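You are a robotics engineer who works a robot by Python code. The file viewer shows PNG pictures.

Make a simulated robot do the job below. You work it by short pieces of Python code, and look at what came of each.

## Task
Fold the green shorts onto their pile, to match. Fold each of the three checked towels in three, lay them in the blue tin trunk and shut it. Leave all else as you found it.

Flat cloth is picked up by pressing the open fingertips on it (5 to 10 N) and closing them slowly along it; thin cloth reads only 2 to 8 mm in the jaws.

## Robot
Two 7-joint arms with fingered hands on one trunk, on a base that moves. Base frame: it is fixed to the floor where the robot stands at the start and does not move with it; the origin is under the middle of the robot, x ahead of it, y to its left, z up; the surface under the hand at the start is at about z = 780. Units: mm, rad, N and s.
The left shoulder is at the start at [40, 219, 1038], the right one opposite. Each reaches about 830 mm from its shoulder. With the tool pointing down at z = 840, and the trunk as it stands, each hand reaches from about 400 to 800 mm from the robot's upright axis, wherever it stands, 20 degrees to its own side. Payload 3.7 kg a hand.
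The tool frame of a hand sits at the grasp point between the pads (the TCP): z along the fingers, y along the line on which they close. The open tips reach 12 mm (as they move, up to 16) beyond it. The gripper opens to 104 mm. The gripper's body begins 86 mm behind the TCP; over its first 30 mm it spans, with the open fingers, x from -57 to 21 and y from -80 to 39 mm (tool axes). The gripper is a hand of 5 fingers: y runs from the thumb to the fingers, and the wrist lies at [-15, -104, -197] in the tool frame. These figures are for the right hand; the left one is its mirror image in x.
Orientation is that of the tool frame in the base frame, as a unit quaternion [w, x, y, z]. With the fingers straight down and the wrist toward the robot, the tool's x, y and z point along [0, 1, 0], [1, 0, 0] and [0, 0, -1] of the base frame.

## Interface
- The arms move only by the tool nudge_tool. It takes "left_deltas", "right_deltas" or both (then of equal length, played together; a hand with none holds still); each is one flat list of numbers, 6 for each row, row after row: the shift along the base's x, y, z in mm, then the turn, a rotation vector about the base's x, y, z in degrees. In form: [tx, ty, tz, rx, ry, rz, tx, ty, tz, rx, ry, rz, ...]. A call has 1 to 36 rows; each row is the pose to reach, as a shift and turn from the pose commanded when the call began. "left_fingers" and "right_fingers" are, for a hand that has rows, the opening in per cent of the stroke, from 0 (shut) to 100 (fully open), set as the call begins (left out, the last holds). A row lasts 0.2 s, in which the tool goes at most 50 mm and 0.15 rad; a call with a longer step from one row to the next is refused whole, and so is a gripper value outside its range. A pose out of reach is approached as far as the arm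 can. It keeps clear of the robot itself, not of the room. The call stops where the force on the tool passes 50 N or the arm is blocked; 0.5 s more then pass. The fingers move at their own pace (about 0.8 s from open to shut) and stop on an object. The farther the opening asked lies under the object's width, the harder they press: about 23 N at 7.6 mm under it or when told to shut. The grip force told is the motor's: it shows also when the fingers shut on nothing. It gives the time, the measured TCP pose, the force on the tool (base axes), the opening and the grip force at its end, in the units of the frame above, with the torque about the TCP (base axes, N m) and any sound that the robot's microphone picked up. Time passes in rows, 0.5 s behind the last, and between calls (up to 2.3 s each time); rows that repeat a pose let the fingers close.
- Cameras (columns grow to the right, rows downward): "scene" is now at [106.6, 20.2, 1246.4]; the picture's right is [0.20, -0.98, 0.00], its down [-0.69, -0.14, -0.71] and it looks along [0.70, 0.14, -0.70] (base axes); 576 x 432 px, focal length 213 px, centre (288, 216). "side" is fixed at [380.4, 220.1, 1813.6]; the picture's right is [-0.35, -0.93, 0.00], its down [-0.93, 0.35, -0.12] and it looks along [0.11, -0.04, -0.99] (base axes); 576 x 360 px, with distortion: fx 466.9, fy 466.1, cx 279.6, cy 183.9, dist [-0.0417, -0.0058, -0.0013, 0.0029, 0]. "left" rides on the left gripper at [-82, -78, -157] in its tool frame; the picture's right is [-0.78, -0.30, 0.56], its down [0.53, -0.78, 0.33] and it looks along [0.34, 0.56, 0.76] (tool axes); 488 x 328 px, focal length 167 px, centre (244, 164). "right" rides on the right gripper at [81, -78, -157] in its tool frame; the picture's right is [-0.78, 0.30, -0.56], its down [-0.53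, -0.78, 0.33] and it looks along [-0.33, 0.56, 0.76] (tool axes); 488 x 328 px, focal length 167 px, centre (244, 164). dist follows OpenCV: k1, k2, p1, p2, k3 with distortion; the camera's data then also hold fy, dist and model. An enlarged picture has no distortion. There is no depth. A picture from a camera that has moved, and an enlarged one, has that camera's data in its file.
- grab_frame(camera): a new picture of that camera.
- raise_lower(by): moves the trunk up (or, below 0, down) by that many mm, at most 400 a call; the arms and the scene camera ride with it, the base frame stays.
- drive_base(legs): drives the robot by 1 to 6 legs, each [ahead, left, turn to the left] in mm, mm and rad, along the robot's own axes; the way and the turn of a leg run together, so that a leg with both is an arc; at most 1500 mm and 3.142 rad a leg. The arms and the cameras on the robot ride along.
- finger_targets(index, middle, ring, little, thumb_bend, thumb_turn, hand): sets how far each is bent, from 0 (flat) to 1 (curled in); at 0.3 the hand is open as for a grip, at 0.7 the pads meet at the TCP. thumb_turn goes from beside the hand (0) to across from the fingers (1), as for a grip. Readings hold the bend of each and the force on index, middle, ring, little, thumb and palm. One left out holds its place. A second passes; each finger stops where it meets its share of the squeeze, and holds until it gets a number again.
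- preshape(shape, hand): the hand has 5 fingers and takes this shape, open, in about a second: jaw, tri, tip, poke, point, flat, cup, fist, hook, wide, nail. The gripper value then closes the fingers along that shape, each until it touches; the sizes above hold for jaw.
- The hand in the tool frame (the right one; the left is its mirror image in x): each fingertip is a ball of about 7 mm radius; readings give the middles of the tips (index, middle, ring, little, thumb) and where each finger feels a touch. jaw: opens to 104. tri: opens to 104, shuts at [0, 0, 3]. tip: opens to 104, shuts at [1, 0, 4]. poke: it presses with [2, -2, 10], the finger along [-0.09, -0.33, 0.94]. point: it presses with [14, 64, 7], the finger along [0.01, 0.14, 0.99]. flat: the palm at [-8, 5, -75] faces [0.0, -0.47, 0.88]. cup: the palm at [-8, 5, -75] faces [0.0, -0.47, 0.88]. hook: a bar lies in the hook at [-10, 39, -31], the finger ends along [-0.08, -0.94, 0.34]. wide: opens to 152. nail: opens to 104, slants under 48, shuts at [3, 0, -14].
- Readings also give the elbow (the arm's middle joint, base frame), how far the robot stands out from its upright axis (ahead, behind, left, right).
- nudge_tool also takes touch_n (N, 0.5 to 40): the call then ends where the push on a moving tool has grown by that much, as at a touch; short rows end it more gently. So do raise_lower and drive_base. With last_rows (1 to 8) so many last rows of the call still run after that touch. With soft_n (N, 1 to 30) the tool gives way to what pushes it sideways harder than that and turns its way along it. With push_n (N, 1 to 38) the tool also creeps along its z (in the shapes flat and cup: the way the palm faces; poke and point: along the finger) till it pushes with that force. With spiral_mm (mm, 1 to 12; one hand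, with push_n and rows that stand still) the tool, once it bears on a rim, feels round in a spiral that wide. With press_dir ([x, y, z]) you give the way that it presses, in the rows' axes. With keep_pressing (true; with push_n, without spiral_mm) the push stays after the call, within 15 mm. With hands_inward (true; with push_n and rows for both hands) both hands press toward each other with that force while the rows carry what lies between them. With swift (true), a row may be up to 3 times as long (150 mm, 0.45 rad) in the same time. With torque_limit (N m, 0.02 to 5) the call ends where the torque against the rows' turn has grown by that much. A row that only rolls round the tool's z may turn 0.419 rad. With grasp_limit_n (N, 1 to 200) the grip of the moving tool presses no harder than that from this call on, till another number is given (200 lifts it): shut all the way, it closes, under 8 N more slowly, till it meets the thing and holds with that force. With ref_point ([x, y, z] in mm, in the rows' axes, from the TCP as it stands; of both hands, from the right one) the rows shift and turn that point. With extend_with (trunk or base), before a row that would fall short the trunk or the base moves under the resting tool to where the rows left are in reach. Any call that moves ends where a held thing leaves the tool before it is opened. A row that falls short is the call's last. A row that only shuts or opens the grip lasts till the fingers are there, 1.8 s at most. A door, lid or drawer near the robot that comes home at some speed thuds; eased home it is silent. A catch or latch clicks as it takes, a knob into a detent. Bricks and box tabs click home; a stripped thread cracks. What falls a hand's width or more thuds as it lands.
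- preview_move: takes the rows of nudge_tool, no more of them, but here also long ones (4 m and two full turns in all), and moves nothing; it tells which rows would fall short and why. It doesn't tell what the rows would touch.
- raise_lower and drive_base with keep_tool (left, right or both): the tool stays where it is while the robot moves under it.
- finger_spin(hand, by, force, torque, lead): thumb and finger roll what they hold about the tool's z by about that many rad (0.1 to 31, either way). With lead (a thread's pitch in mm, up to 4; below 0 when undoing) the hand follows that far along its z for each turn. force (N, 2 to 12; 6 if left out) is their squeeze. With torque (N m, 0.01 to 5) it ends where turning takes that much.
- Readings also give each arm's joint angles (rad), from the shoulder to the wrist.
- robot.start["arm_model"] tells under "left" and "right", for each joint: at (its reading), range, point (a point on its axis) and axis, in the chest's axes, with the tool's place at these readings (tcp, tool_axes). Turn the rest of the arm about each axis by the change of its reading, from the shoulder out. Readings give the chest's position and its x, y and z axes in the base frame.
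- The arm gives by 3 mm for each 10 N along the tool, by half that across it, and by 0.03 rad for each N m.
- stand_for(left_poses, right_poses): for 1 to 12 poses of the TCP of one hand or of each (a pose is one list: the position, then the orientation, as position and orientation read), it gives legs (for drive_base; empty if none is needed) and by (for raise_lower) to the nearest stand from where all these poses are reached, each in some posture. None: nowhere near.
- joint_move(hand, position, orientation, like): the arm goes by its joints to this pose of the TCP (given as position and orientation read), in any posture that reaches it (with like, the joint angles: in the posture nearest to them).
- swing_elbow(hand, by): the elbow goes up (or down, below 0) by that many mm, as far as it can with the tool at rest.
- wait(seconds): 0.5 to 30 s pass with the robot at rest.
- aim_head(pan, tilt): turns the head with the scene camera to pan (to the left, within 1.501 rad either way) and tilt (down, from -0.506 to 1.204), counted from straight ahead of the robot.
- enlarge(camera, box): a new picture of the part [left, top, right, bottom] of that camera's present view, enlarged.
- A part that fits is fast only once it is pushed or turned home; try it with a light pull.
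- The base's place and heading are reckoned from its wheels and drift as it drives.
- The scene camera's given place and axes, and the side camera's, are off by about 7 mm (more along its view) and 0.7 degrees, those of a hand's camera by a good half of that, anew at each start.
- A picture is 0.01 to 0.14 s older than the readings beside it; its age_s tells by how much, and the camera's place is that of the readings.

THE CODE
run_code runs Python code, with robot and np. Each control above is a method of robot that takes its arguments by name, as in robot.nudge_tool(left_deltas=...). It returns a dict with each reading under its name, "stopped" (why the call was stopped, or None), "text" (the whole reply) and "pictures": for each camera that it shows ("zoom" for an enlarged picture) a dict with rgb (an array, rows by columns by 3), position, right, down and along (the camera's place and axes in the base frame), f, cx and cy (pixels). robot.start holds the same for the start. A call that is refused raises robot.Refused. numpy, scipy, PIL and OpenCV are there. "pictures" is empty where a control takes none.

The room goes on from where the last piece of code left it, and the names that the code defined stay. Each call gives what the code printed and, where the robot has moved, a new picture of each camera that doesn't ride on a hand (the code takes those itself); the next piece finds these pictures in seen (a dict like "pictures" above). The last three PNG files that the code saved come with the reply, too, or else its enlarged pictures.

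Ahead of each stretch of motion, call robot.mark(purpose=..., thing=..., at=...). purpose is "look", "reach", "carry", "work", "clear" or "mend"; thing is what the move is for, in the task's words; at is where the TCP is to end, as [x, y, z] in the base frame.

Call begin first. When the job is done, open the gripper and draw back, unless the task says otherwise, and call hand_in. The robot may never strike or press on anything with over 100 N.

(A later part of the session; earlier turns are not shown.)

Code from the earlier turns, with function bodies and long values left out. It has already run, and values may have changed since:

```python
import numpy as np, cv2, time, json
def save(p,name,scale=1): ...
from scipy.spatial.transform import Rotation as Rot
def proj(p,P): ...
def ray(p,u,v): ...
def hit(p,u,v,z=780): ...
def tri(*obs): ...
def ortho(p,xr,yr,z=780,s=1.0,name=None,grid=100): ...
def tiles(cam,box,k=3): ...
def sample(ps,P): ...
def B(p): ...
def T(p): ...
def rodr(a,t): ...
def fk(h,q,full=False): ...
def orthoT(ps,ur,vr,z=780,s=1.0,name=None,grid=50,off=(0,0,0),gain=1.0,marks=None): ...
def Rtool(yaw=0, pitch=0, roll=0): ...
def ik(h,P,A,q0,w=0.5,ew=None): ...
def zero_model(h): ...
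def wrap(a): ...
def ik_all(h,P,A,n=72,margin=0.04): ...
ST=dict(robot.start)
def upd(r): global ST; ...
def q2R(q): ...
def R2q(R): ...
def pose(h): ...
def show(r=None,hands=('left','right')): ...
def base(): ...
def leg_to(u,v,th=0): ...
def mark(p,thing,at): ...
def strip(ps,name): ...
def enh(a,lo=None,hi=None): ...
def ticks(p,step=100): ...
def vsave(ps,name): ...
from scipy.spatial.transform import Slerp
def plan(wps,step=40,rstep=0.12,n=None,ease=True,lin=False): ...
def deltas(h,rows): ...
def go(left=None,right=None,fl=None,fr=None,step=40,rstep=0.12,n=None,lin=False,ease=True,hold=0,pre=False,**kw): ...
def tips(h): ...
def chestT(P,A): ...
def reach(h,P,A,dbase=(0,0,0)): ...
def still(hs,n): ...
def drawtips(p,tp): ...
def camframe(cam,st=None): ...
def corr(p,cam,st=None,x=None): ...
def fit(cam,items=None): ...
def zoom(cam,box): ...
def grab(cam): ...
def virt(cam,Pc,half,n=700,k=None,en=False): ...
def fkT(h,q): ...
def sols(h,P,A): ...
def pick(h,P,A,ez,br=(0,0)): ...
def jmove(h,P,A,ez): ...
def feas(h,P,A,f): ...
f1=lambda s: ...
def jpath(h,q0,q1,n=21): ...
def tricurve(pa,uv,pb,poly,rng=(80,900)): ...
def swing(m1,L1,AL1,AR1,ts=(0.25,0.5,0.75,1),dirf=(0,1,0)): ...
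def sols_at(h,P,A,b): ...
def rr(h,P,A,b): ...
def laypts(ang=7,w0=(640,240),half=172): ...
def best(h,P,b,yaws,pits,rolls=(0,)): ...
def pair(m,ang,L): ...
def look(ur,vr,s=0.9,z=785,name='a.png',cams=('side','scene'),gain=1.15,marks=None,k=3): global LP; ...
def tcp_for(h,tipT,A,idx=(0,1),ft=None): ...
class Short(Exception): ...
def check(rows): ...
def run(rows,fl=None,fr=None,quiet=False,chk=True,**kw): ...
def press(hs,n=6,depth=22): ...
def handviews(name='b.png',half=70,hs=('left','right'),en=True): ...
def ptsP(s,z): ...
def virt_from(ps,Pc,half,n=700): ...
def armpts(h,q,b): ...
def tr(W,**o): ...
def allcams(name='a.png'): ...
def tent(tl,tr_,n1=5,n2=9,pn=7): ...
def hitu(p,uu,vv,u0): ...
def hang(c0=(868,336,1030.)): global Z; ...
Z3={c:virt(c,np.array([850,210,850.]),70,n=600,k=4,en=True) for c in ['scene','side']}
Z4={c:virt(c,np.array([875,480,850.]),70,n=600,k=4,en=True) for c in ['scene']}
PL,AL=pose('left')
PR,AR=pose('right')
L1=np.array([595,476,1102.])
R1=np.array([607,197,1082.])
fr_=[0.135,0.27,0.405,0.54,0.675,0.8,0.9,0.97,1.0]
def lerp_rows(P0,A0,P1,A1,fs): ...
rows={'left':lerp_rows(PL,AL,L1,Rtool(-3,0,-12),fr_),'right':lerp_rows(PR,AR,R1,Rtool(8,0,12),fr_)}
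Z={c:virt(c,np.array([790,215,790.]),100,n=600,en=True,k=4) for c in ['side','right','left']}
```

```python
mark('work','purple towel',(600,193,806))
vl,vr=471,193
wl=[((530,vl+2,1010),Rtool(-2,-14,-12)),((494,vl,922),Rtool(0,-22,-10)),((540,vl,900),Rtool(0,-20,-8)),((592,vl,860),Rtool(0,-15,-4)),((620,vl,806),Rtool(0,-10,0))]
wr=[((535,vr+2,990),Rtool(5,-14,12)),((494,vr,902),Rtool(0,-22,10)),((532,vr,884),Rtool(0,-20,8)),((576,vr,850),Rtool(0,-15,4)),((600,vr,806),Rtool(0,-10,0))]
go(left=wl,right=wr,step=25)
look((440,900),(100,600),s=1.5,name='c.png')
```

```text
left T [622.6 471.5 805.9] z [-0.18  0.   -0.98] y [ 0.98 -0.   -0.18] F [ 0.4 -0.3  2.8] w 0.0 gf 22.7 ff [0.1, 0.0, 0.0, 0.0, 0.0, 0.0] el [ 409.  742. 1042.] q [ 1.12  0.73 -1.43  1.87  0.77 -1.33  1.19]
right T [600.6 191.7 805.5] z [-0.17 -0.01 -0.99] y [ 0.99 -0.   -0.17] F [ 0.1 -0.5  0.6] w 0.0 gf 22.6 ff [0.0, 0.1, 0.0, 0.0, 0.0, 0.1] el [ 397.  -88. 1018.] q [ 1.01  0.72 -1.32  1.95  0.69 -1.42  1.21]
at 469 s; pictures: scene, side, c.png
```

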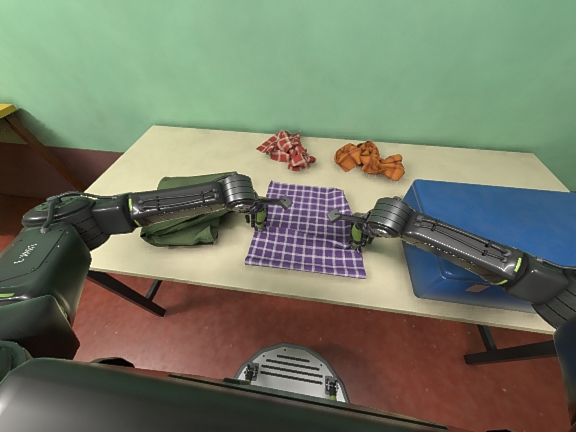

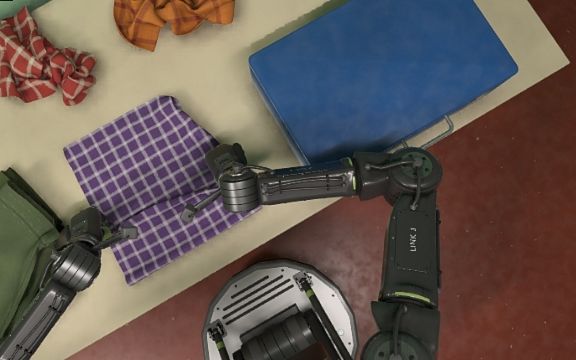

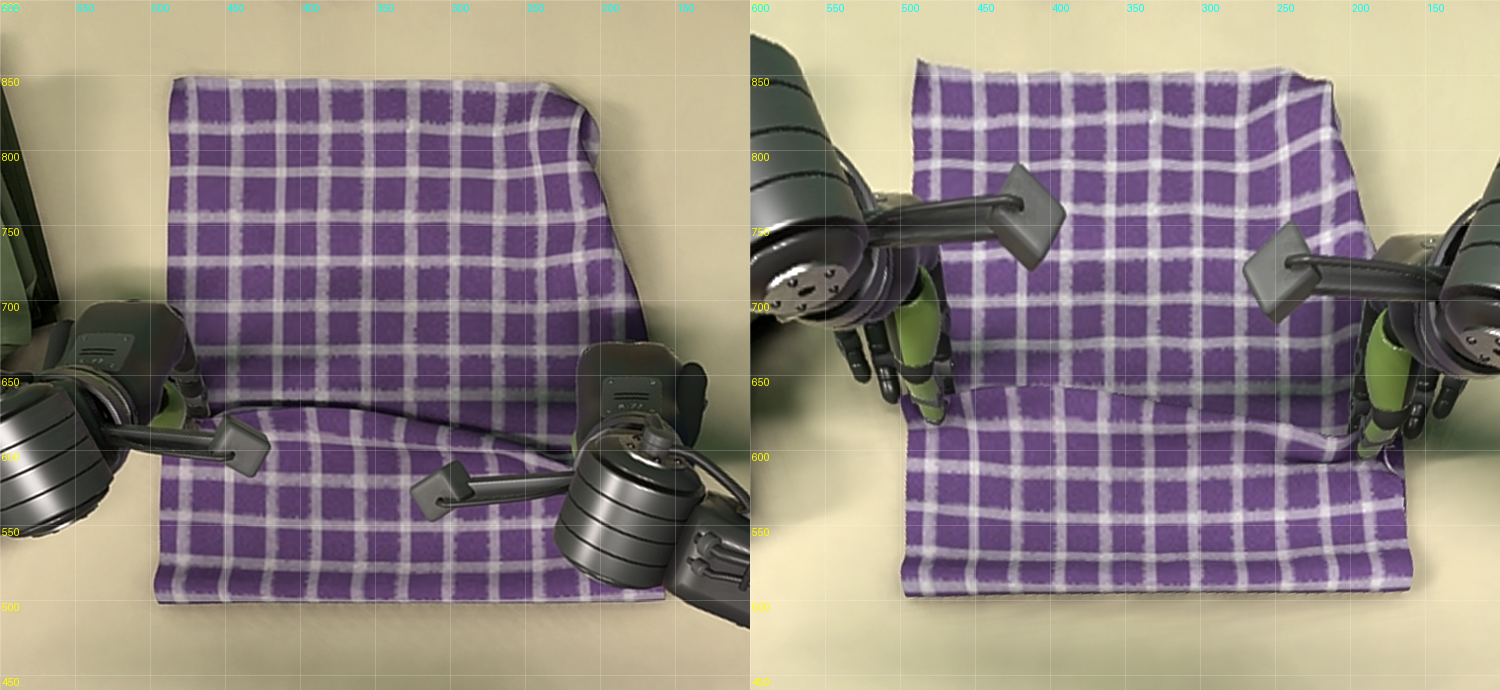

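```python
Z={'left':virt('left',np.array([630,400,795.]),100,n=600,en=True),'right':virt('right',np.array([615,260,795.]),100,n=600,en=True),'side':virt('side',np.array([625,340,795.]),100,n=600,en=True)}
vsave(list(Z.values()),'c.png')
Z2={'left':virt('left',np.array([610,230,795.]),70,n=600,en=True),'right':virt('right',np.array([630,440,795.]),70,n=600,en=True),'scene':virt('scene',np.array([610,200,795.]),60,n=600,en=True)}
vsave(list(Z2.values()),'b.png')
```

```text
at 469 s; pictures: c.png, b.png
```

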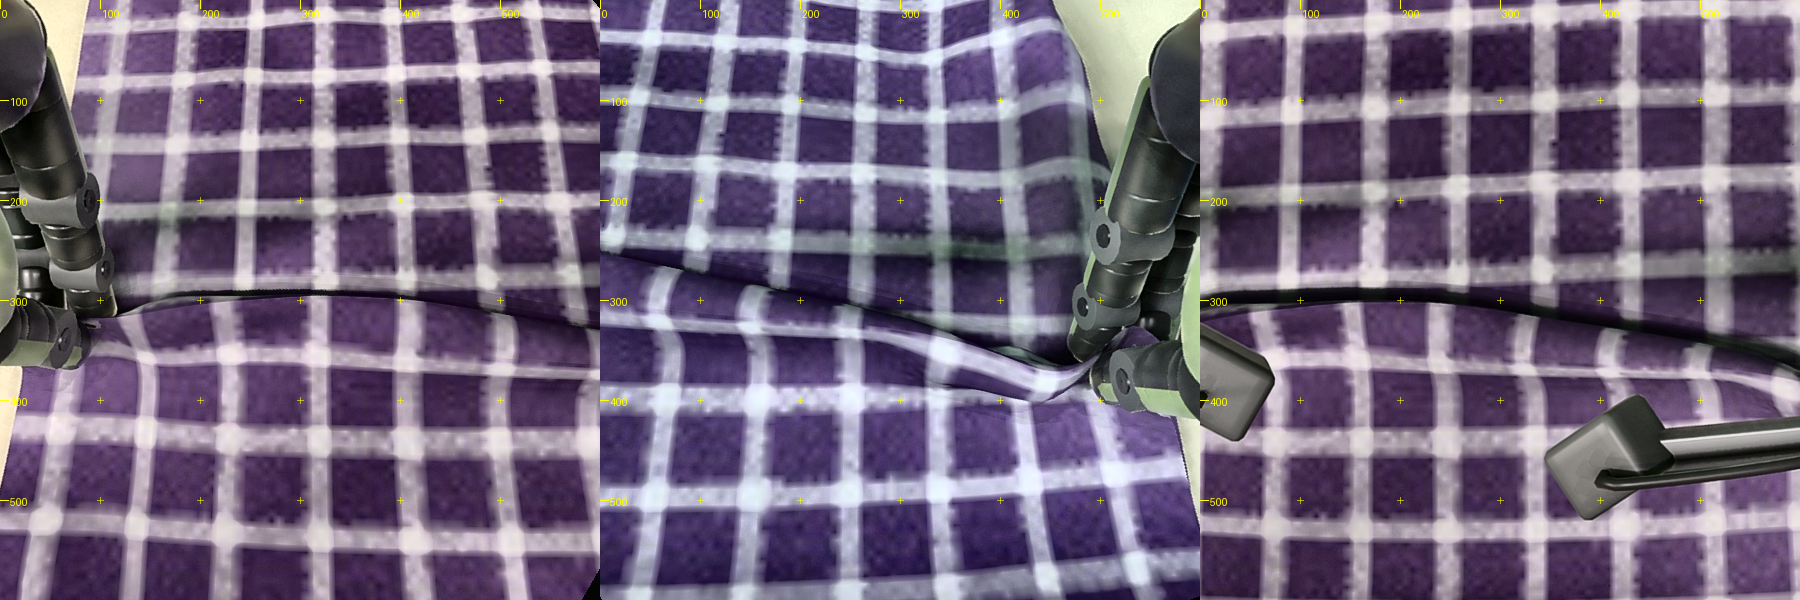

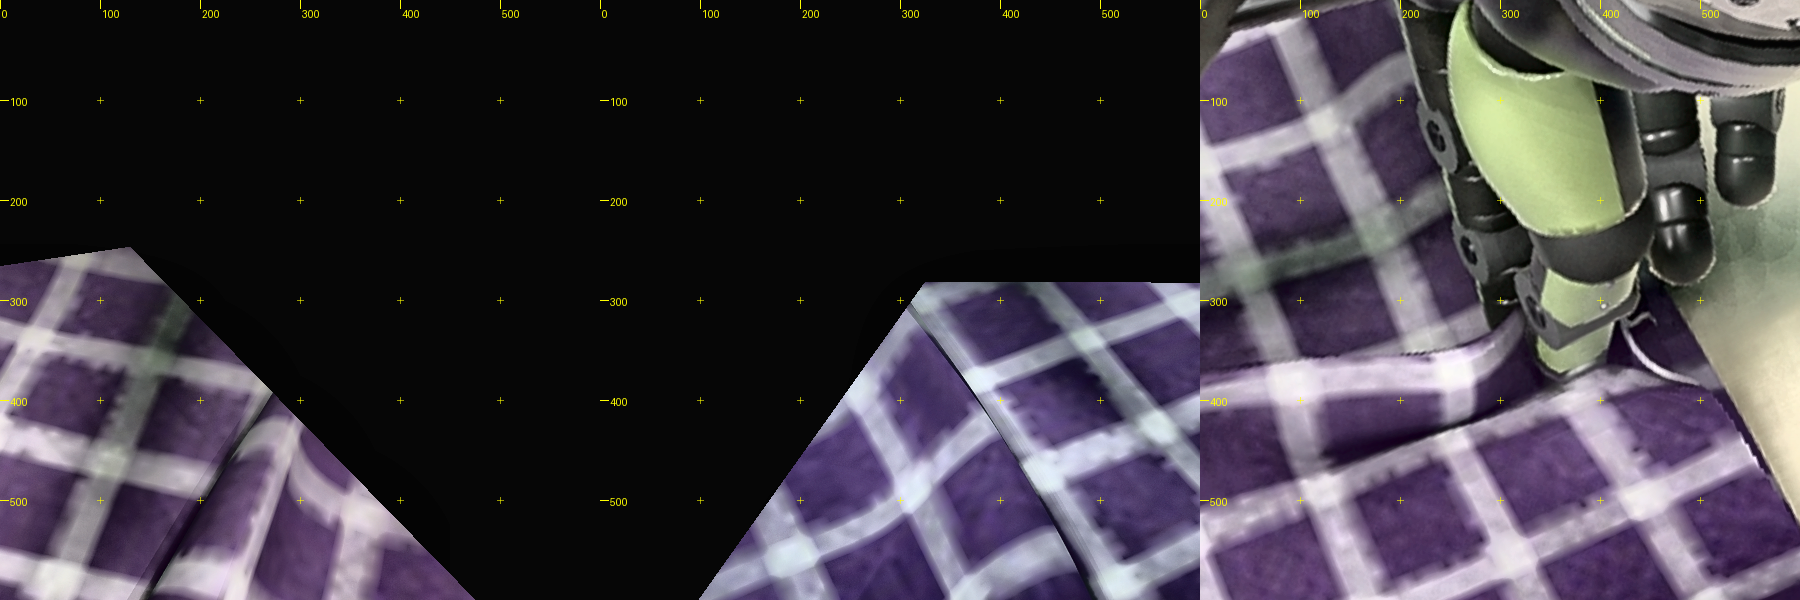

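```python
mark('clear','purple towel',(640,193,850))
PL,AL=pose('left');PR,AR=pose('right')
A1=Rtool(0,-4,0)
rows={'left':[(PL+[8,0,-2],Rtool(0,-8,0)),(PL+[20,0,-3],Rtool(0,-5,0)),(PL+[28,0,-3],A1),(PL+[30,0,4],A1),(PL+[32,0,25],A1),(PL+[34,0,45],A1)],
      'right':[(PR+[8,0,-3],Rtool(0,-8,0)),(PR+[22,0,-4],Rtool(0,-5,0)),(PR+[32,0,-4],A1),(PR+[36,0,4],A1),(PR+[38,0,25],A1),(PR+[40,0,45],A1)]}
run(rows,fl=55,fr=55)
look((440,900),(100,600),s=1.5,name='c.png')
Z={'left':virt('left',np.array([640,430,790.]),110,n=800,en=True),'right':virt('right',np.array([635,230,790.]),110,n=800,en=True)}
vsave(list(Z.values()),'b.png')
```

```text
left T [656.1 472.  850.3] z [-0.07 -0.   -1.  ] y [ 1.    0.   -0.07] F [ 0.7 -0.2  0.7] w 56.6 gf 0.1 ff [0.0, 0.1, 0.1, 0.0, 0.1, 0.0] el [ 419.  741. 1061.] q [ 1.19  0.73 -1.4   1.87  0.74 -1.34  1.19]
right T [640.5 190.  851.5] z [-0.07  0.   -1.  ] y [ 1.    0.   -0.07] F [ 0.2 -1.2  0.5] w 57.8 gf 0.0 ff [0.0, 0.0, 0.0, 0.1, 0.1, 0.0] el [ 411.  -81. 1035.] q [ 1.08  0.71 -1.26  1.92  0.69 -1.42  1.15]
at 471 s; pictures: scene, side, c.png, b.png
```

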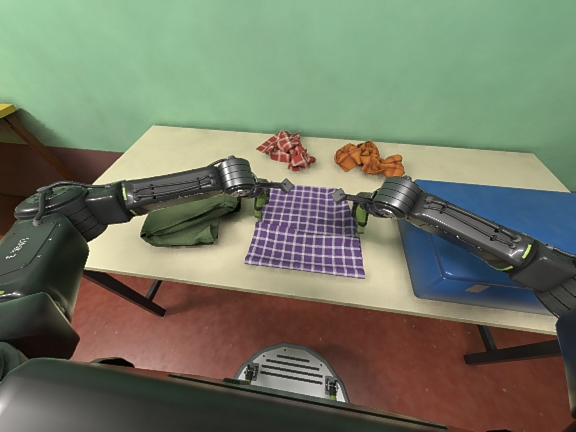

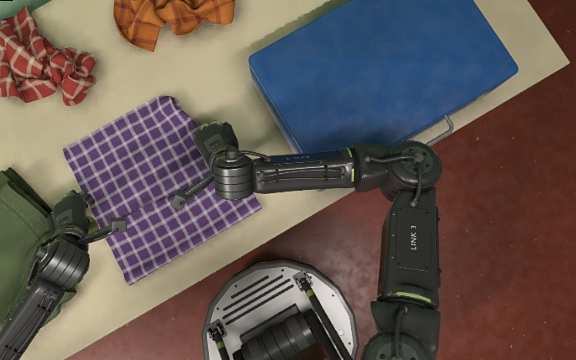

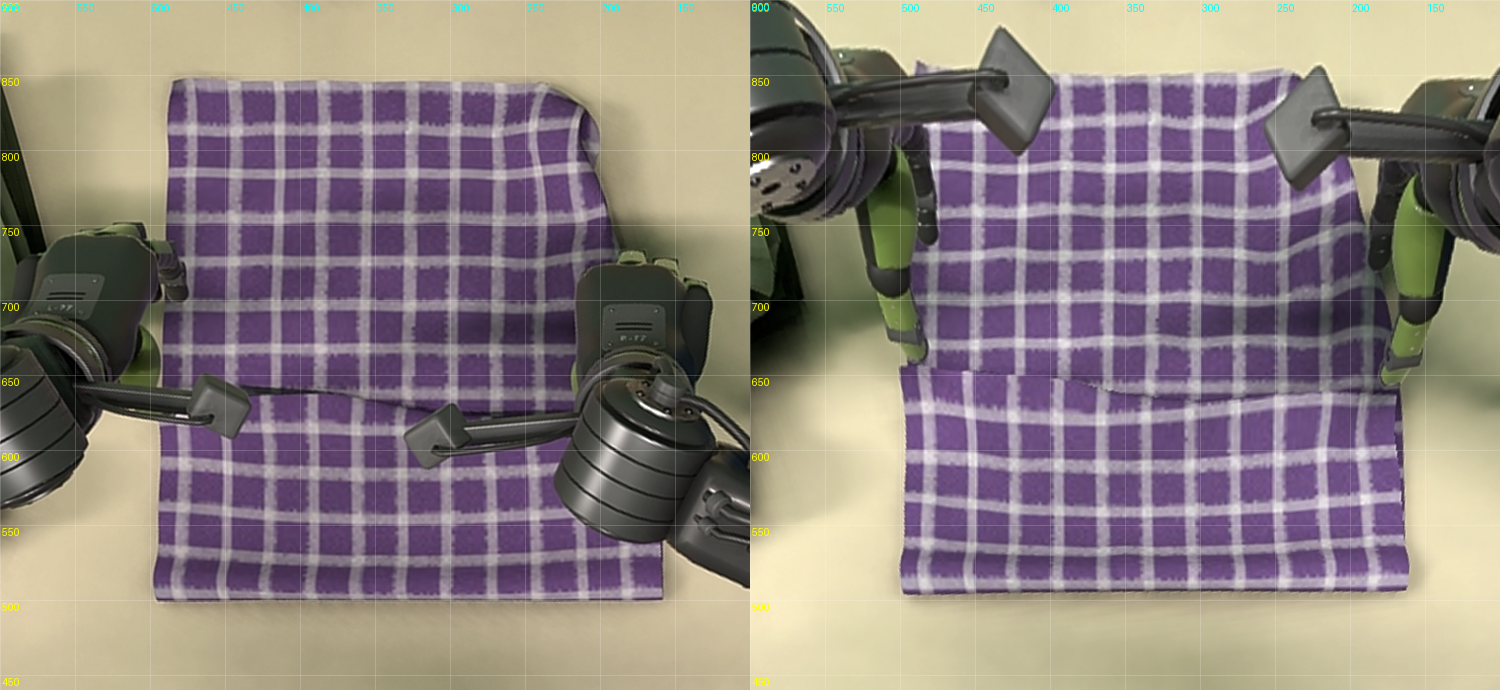

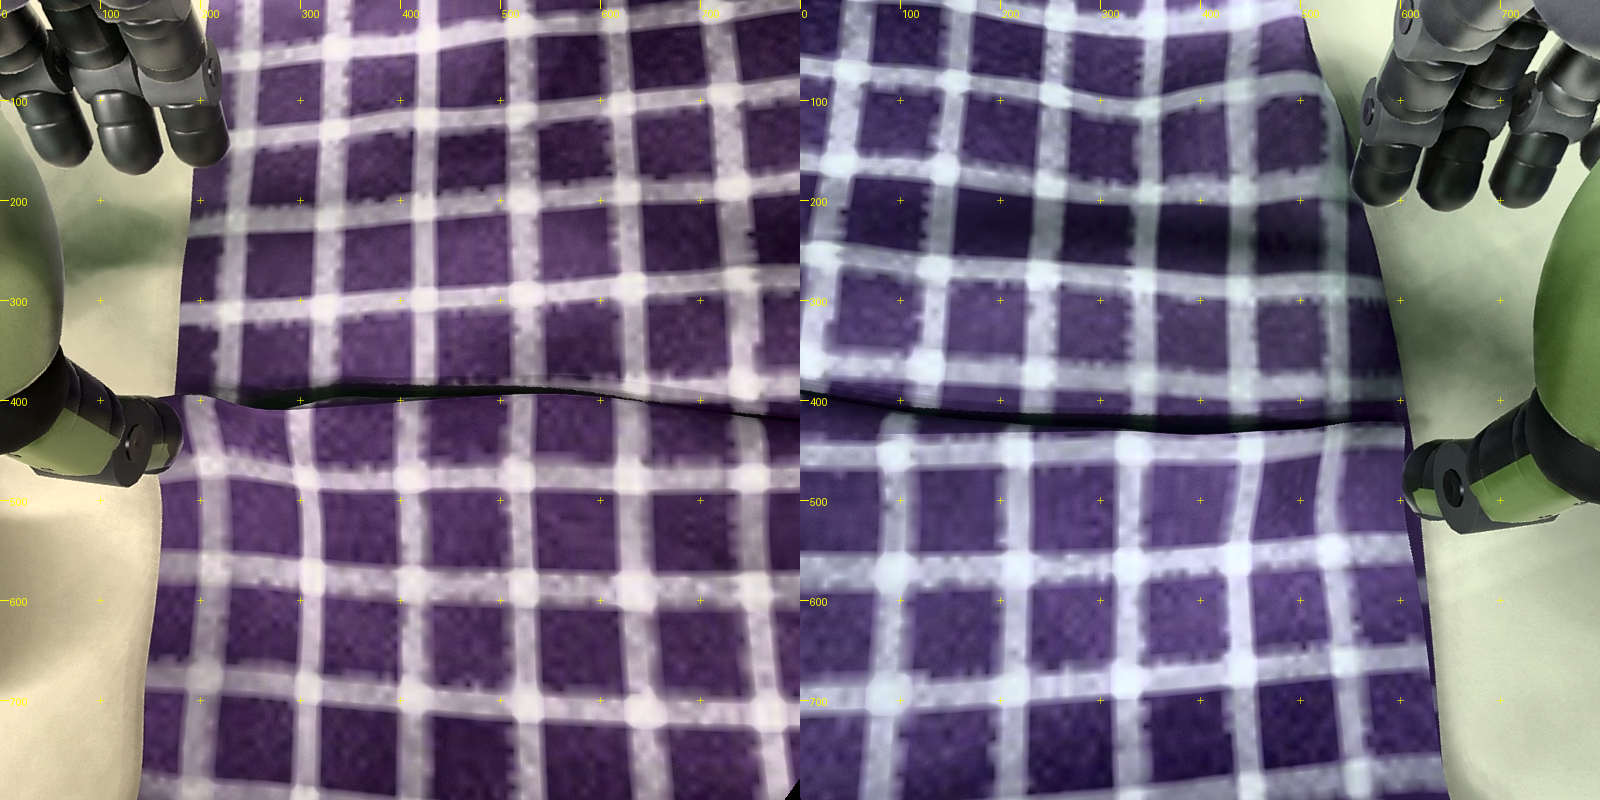

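```python
for h,v in (('left',470),('right',188)):
    for p in (0,6):
        print(h,p,reach(h,(522,v,795),Rtool(0,p,0)),reach(h,(600,v,990),Rtool(0,p,0)))
Z={c:virt(c,np.array([540,170,790.]),70,n=600,en=True) for c in ['scene','side','right']}
vsave(list(Z.values()),'c.png')
print(np.array(ST['left_fingertips']),np.array(ST['right_fingertips']))
```

```text
left 0 (31, 834, 1195) (23, 1016, 1364)
left 6 (30, 836, 1162) (22, 987, 1345)
right 0 (31, 833, 1192) (21, 1014, 1361)
right 6 (31, 834, 1175) (21, 1002, 1359)
[[ -6.   35.9   3.4]
 [ 10.8  36.4   4.6]
 [ 27.3  35.6   0.2]
 [ 42.9  38.1 -11.5]
 [ -0.1 -35.8   2.5]] [[  6.3  36.9   4.4]
 [-11.2  36.5   3.7]
 [-28.   36.1   0.7]
 [-41.6  38.1 -12.2]
 [ -0.3 -35.9   3.4]]
at 471 s; pictures: c.png
```

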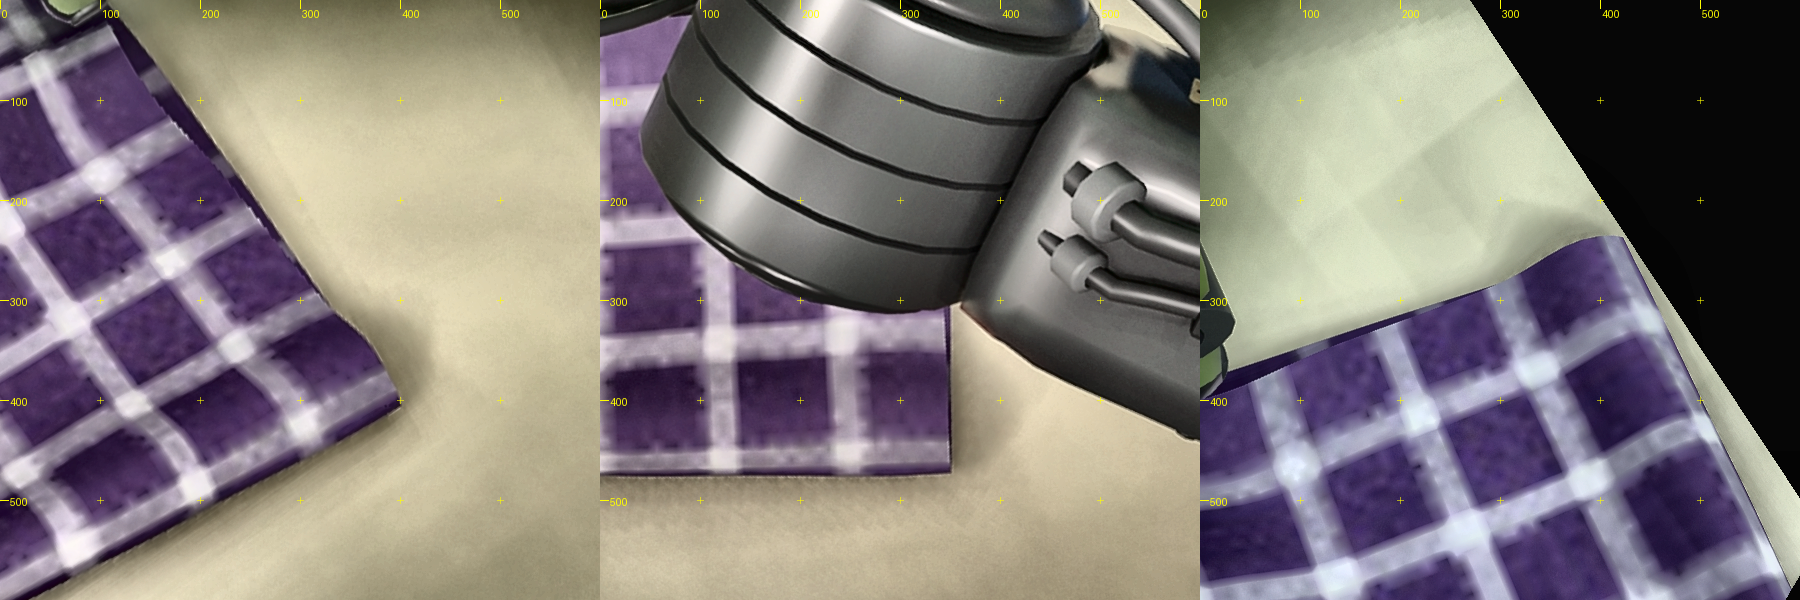

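```python
mark('mend','folded edge of the purple towel',(521,192,796))
A4=Rtool(0,4,0)
go(left=[((560,467,842),Rtool(0,2,0)),((521,465,810),A4)],right=[((555,191,842),Rtool(0,2,0)),((521,192,810),A4)],fl=50,fr=50,step=30,quiet=True)
def tent(tl,tr_,n1=5,n2=14,pn=7):
    rows={}
    if tl is not None: rows['left']=[tl]*n1
    if tr_ is not None: rows['right']=[tr_]*n1
    run(rows,push_n=pn,chk=False,quiet=True)
    hs=list(rows)
    print({h:pose(h)[0].round(1) for h in hs})
    run(still(hs,n2),fl=0 if 'left' in hs else None,fr=0 if 'right' in hs else None,push_n=pn,chk=False)
tent((np.array([521,465,804.]),A4),(np.array([521,192,804.]),A4),n1=5,n2=12)
handviews(name='b.png',half=60)
```

```text
{'left': array([521.3, 465. , 795.5]), 'right': array([521.2, 192.3, 794. ])}
left T [522.4 465.  792.8] z [ 0.07 -0.   -1.  ] y [ 1.   -0.    0.07] F [-2.  -0.2  8.8] w 0.0 gf 22.8 ff [0.1, 0.0, 0.0, 0.1, 2.4, 0.1] el [ 364.  770. 1014.] q [ 0.92  0.84 -1.57  2.31  0.2  -1.46  1.55]
right T [520.9 192.6 793.6] z [ 0.07  0.   -1.  ] y [ 1.   -0.    0.07] F [0.3 1.3 5. ] w 0.1 gf 22.5 ff [0.0, 0.0, 0.0, 0.0, 0.9, 0.0] el [ 348. -111.  993.] q [ 0.8   0.83 -1.44  2.31  0.18 -1.5   1.47]
at 480 s; pictures: scene, side, b.png
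```

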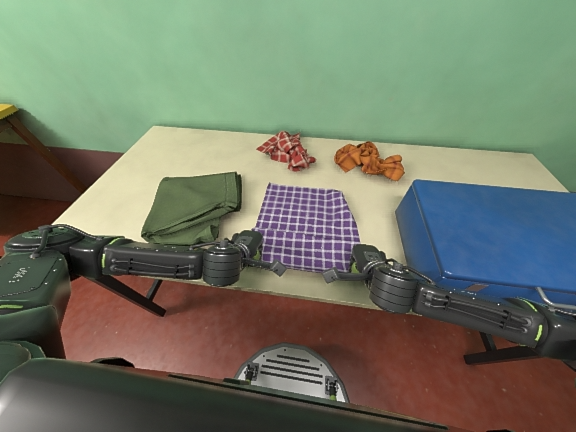

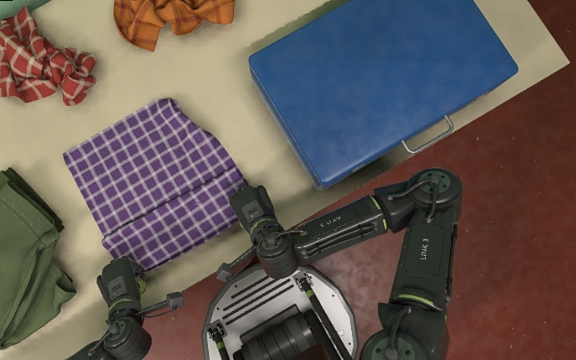

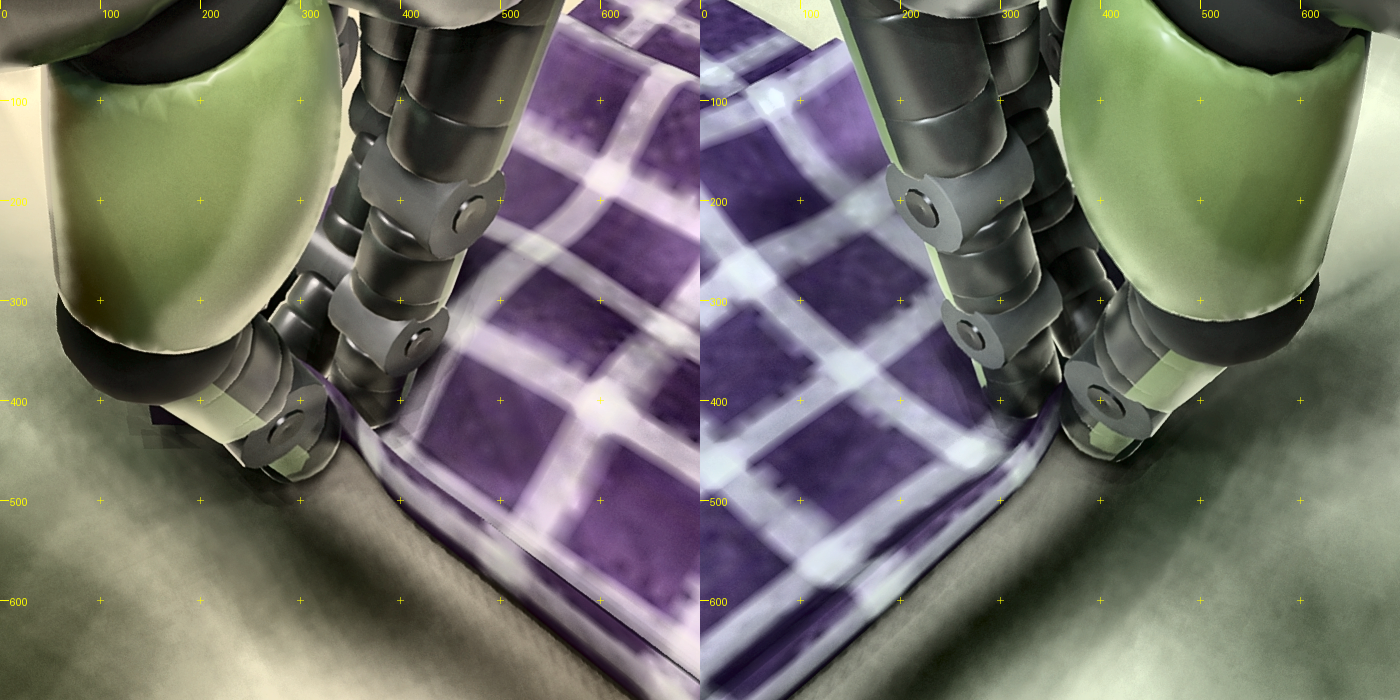

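```python
mark('mend','purple towel',(625,193,975))
wl=[((530,464,840),Rtool(0,0,0)),((570,464,925),Rtool(0,-4,0)),((625,464,975),Rtool(0,-4,0))]
wr=[((529,193,840),Rtool(0,0,0)),((570,193,925),Rtool(0,-4,0)),((625,193,975),Rtool(0,-4,0))]
go(left=wl,right=wr,step=22)
Z={'left':virt('left',np.array([625,420,900.]),130,n=600,en=True),'right':virt('right',np.array([625,240,900.]),130,n=600,en=True),'side':virt('side',np.array([640,330,850.]),220,n=600,en=True)}
vsave(list(Z.values()),'c.png')
```

```text
left T [625.7 465.6 972.5] z [-0.07  0.   -1.  ] y [ 1.   -0.   -0.07] F [ 0.3 -0.8  0. ] w 0.0 gf 23.1 ff [0.0, 0.0, 0.0, 0.0, 0.1, 0.0] el [ 427.  745. 1101.] q [ 1.36  0.73 -1.22  2.03  0.97 -1.62  1.18]
right T [625.  191.1 972.8] z [-0.07 -0.01 -1.  ] y [ 1.    0.   -0.07] F [-0.3  1.6 -0.3] w 0.1 gf 23.0 ff [0.0, 0.0, 0.0, 0.0, 0.0, 0.0] el [ 428.  -79. 1079.] q [ 1.26  0.69 -1.09  2.03  0.92 -1.7   1.12]
at 483 s; pictures: scene, side, c.png
```

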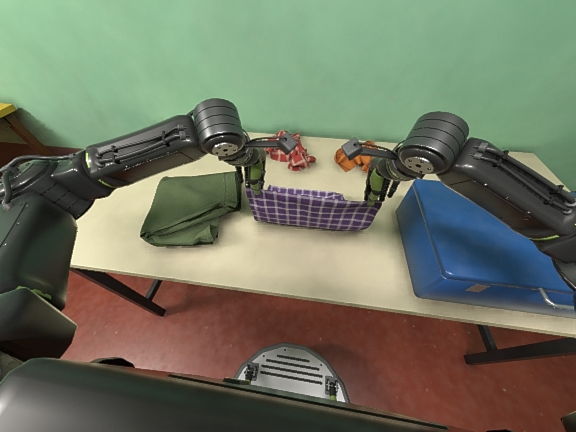

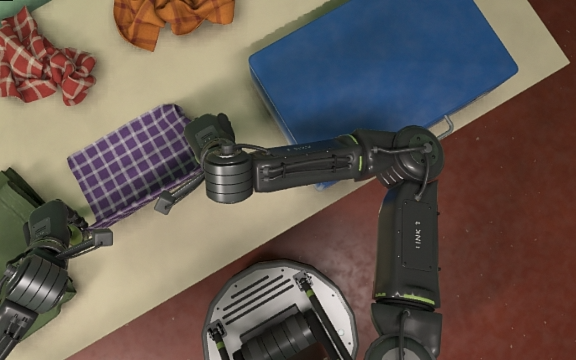

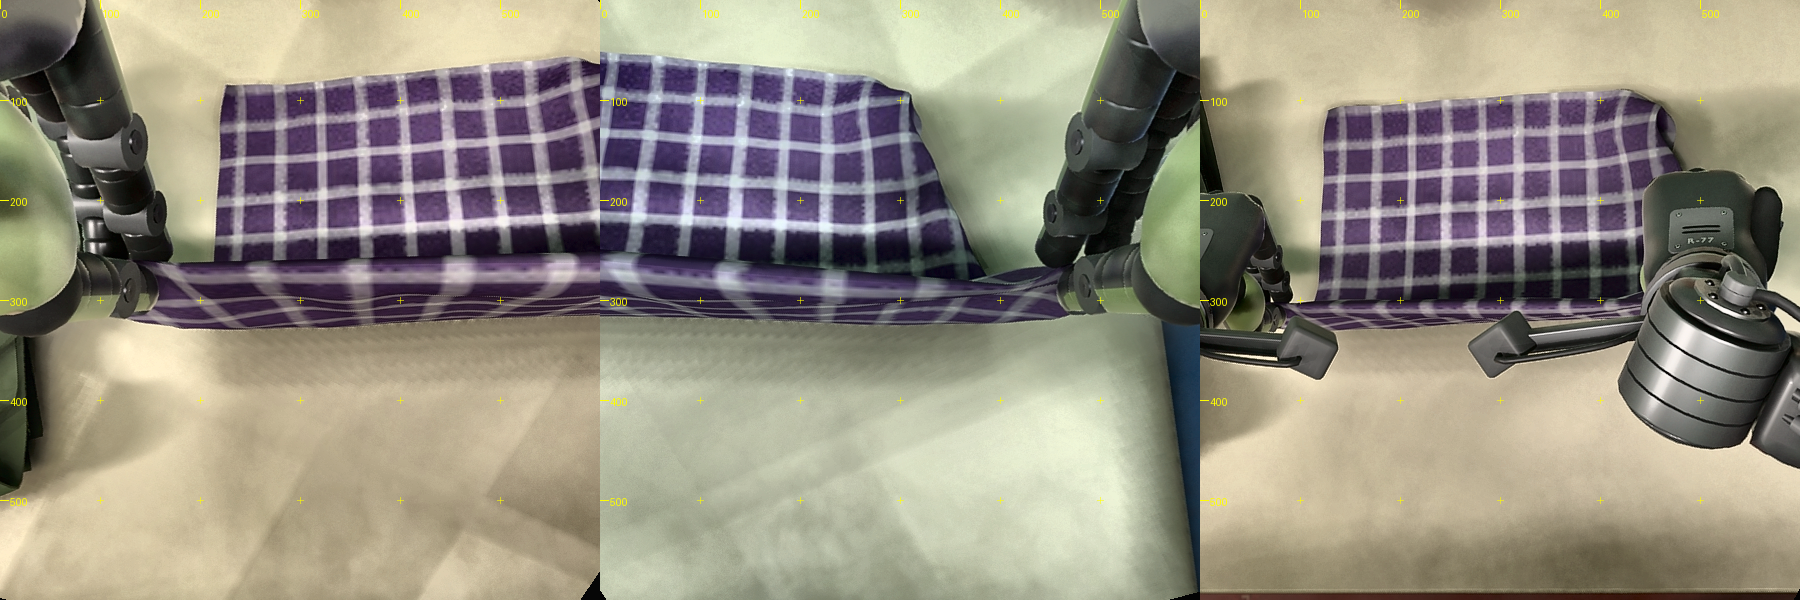

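```python
go(left=[((712,463,1005),Rtool(0,0,0))],right=[((712,194,1005),Rtool(0,0,0))],step=28,quiet=True,hold=3)
Z={'left':virt('left',np.array([712,420,900.]),130,n=600,en=True),'right':virt('right',np.array([712,240,900.]),130,n=600,en=True),'side':virt('side',np.array([700,330,850.]),220,n=600,en=True)}
vsave(list(Z.values()),'b.png')
mark('mend','purple towel',(540,194,875))
wl=[((625,463,962),Rtool(0,-2,0)),((540,463,875),Rtool(0,-2,0))]
wr=[((625,194,962),Rtool(0,-2,0)),((540,194,875),Rtool(0,-2,0))]
go(left=wl,right=wr,step=25)
look((440,900),(100,600),s=1.5,name='c.png')
```

```text
left T [539.4 463.3 874.4] z [-0.03 -0.   -1.  ] y [ 1.   -0.   -0.03] F [ 0.3 -0.8  0.5] w 0.0 gf 22.6 ff [0.0, 0.0, 0.1, 0.1, 0.0, 0.1] el [ 391.  769. 1055.] q [ 1.13  0.83 -1.4   2.34  0.65 -1.58  1.44]
right T [540.9 194.4 876.4] z [-0.03 -0.   -1.  ] y [ 1.   -0.   -0.03] F [-0.1  0.   1.2] w 0.1 gf 23.4 ff [0.0, 0.0, 0.0, 0.0, 0.0, 0.1] el [ 387. -103. 1028.] q [ 1.02  0.79 -1.26  2.33  0.61 -1.66  1.36]
at 489 s; pictures: scene, side, b.png, c.png
```

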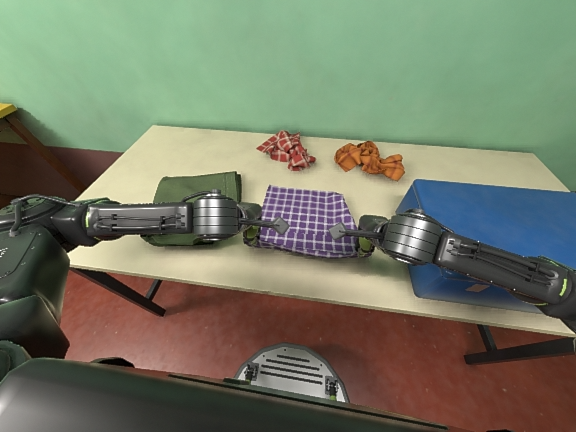

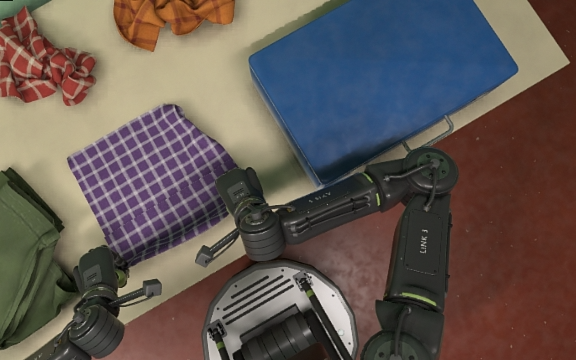

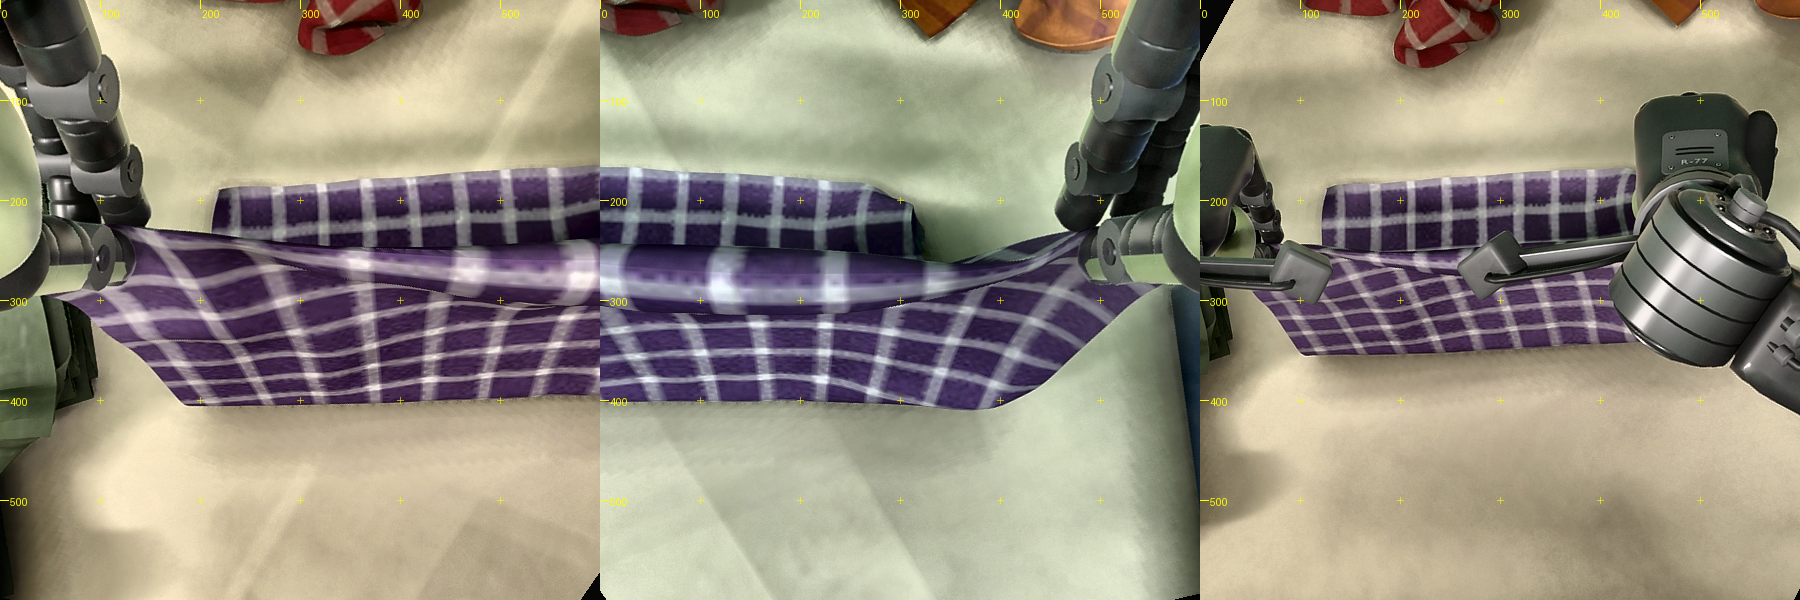

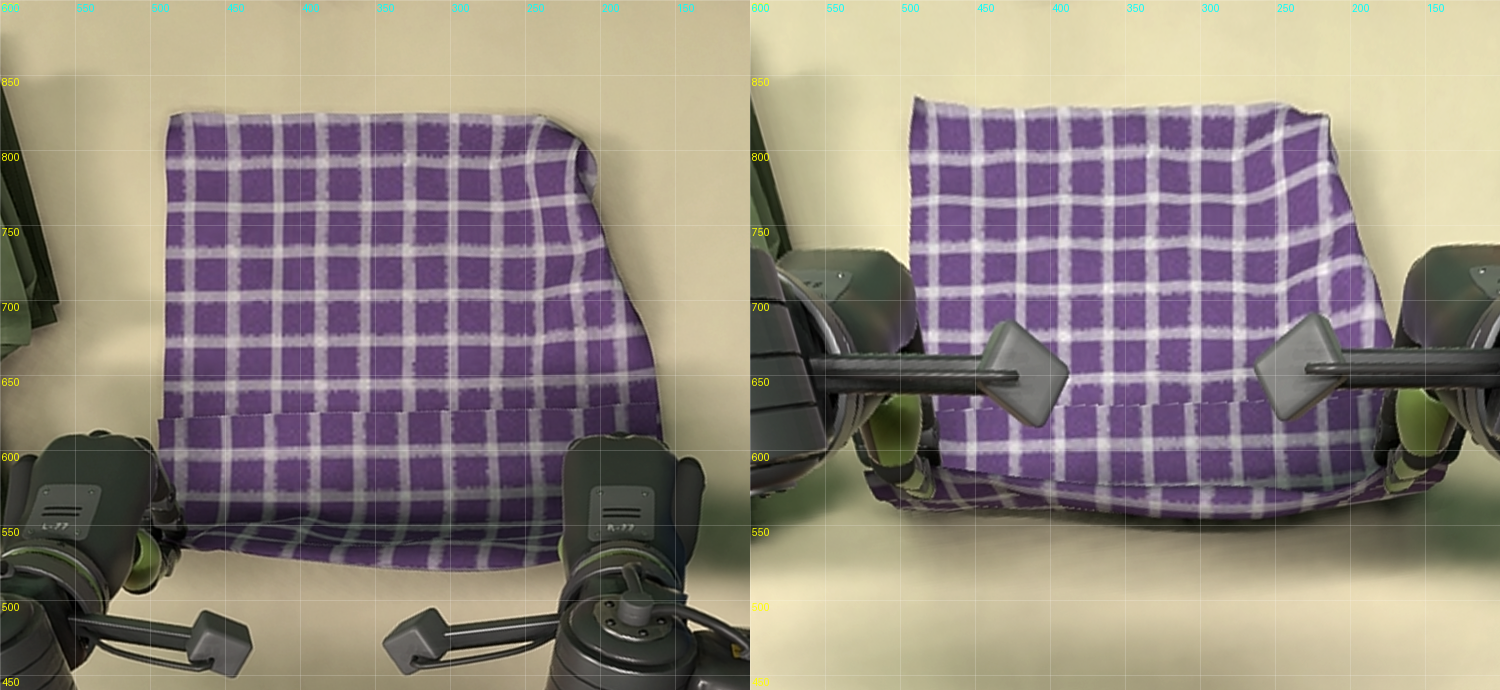

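```python
mark('mend','purple towel',(486,194,806))
wl=[((505,463,835),Rtool(0,-6,0)),((486,463,805),Rtool(0,-9,0))]
wr=[((505,194,835),Rtool(0,-6,0)),((486,194,805),Rtool(0,-9,0))]
go(left=wl,right=wr,step=22,quiet=True)
mark('clear','purple towel',(600,210,865))
wl=[((484,463,812),Rtool(0,-9,0)),((490,463,850),Rtool(0,-8,0)),((640,463,880),Rtool(0,-3,0)),((770,463,862),Rtool(0,1,0))]
wr=[((484,194,812),Rtool(0,-9,0)),((490,194,850),Rtool(0,-8,0)),((640,210,880),Rtool(0,-3,0)),((770,232,862),Rtool(0,1,0))]
rows=plan({'left':wl,'right':wr},step=35)
for h in rows: rows[h]=[pose(h)]+rows[h]
run(rows,fl=48,fr=48)
look((440,900),(100,600),s=1.5,name='c.png')
Z={'left':virt('left',np.array([800,470,790.]),70,n=600,en=True),'right':virt('right',np.array([790,215,790.]),70,n=600,en=True),'scene':virt('scene',np.array([790,215,790.]),70,n=600,en=True)}
vsave(list(Z.values()),'b.png')
```

```text
left T [768.8 461.6 862.1] z [ 0.02  0.   -1.  ] y [ 1.   -0.    0.02] F [ 0.6 -1.3  0.5] w 49.5 gf 0.0 ff [0.0, 0.0, 0.1, 0.1, 0.1, 0.0] el [ 453.  688. 1060.] q [ 1.23  0.52 -1.33  1.42  0.74 -1.18  0.96]
right T [770.6 231.9 862.4] z [ 0.02  0.   -1.  ] y [ 1.   -0.    0.02] F [-0.4 -0.3  1.3] w 50.0 gf 0.0 ff [0.0, 0.1, 0.0, 0.0, 0.0, 0.1] el [ 4.630e+02 -1.000e+00  1.041e+03] q [ 1.18  0.41 -1.24  1.38  0.65 -1.25  0.96]
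at 494 s; pictures: scene, side, c.png, b.png
```

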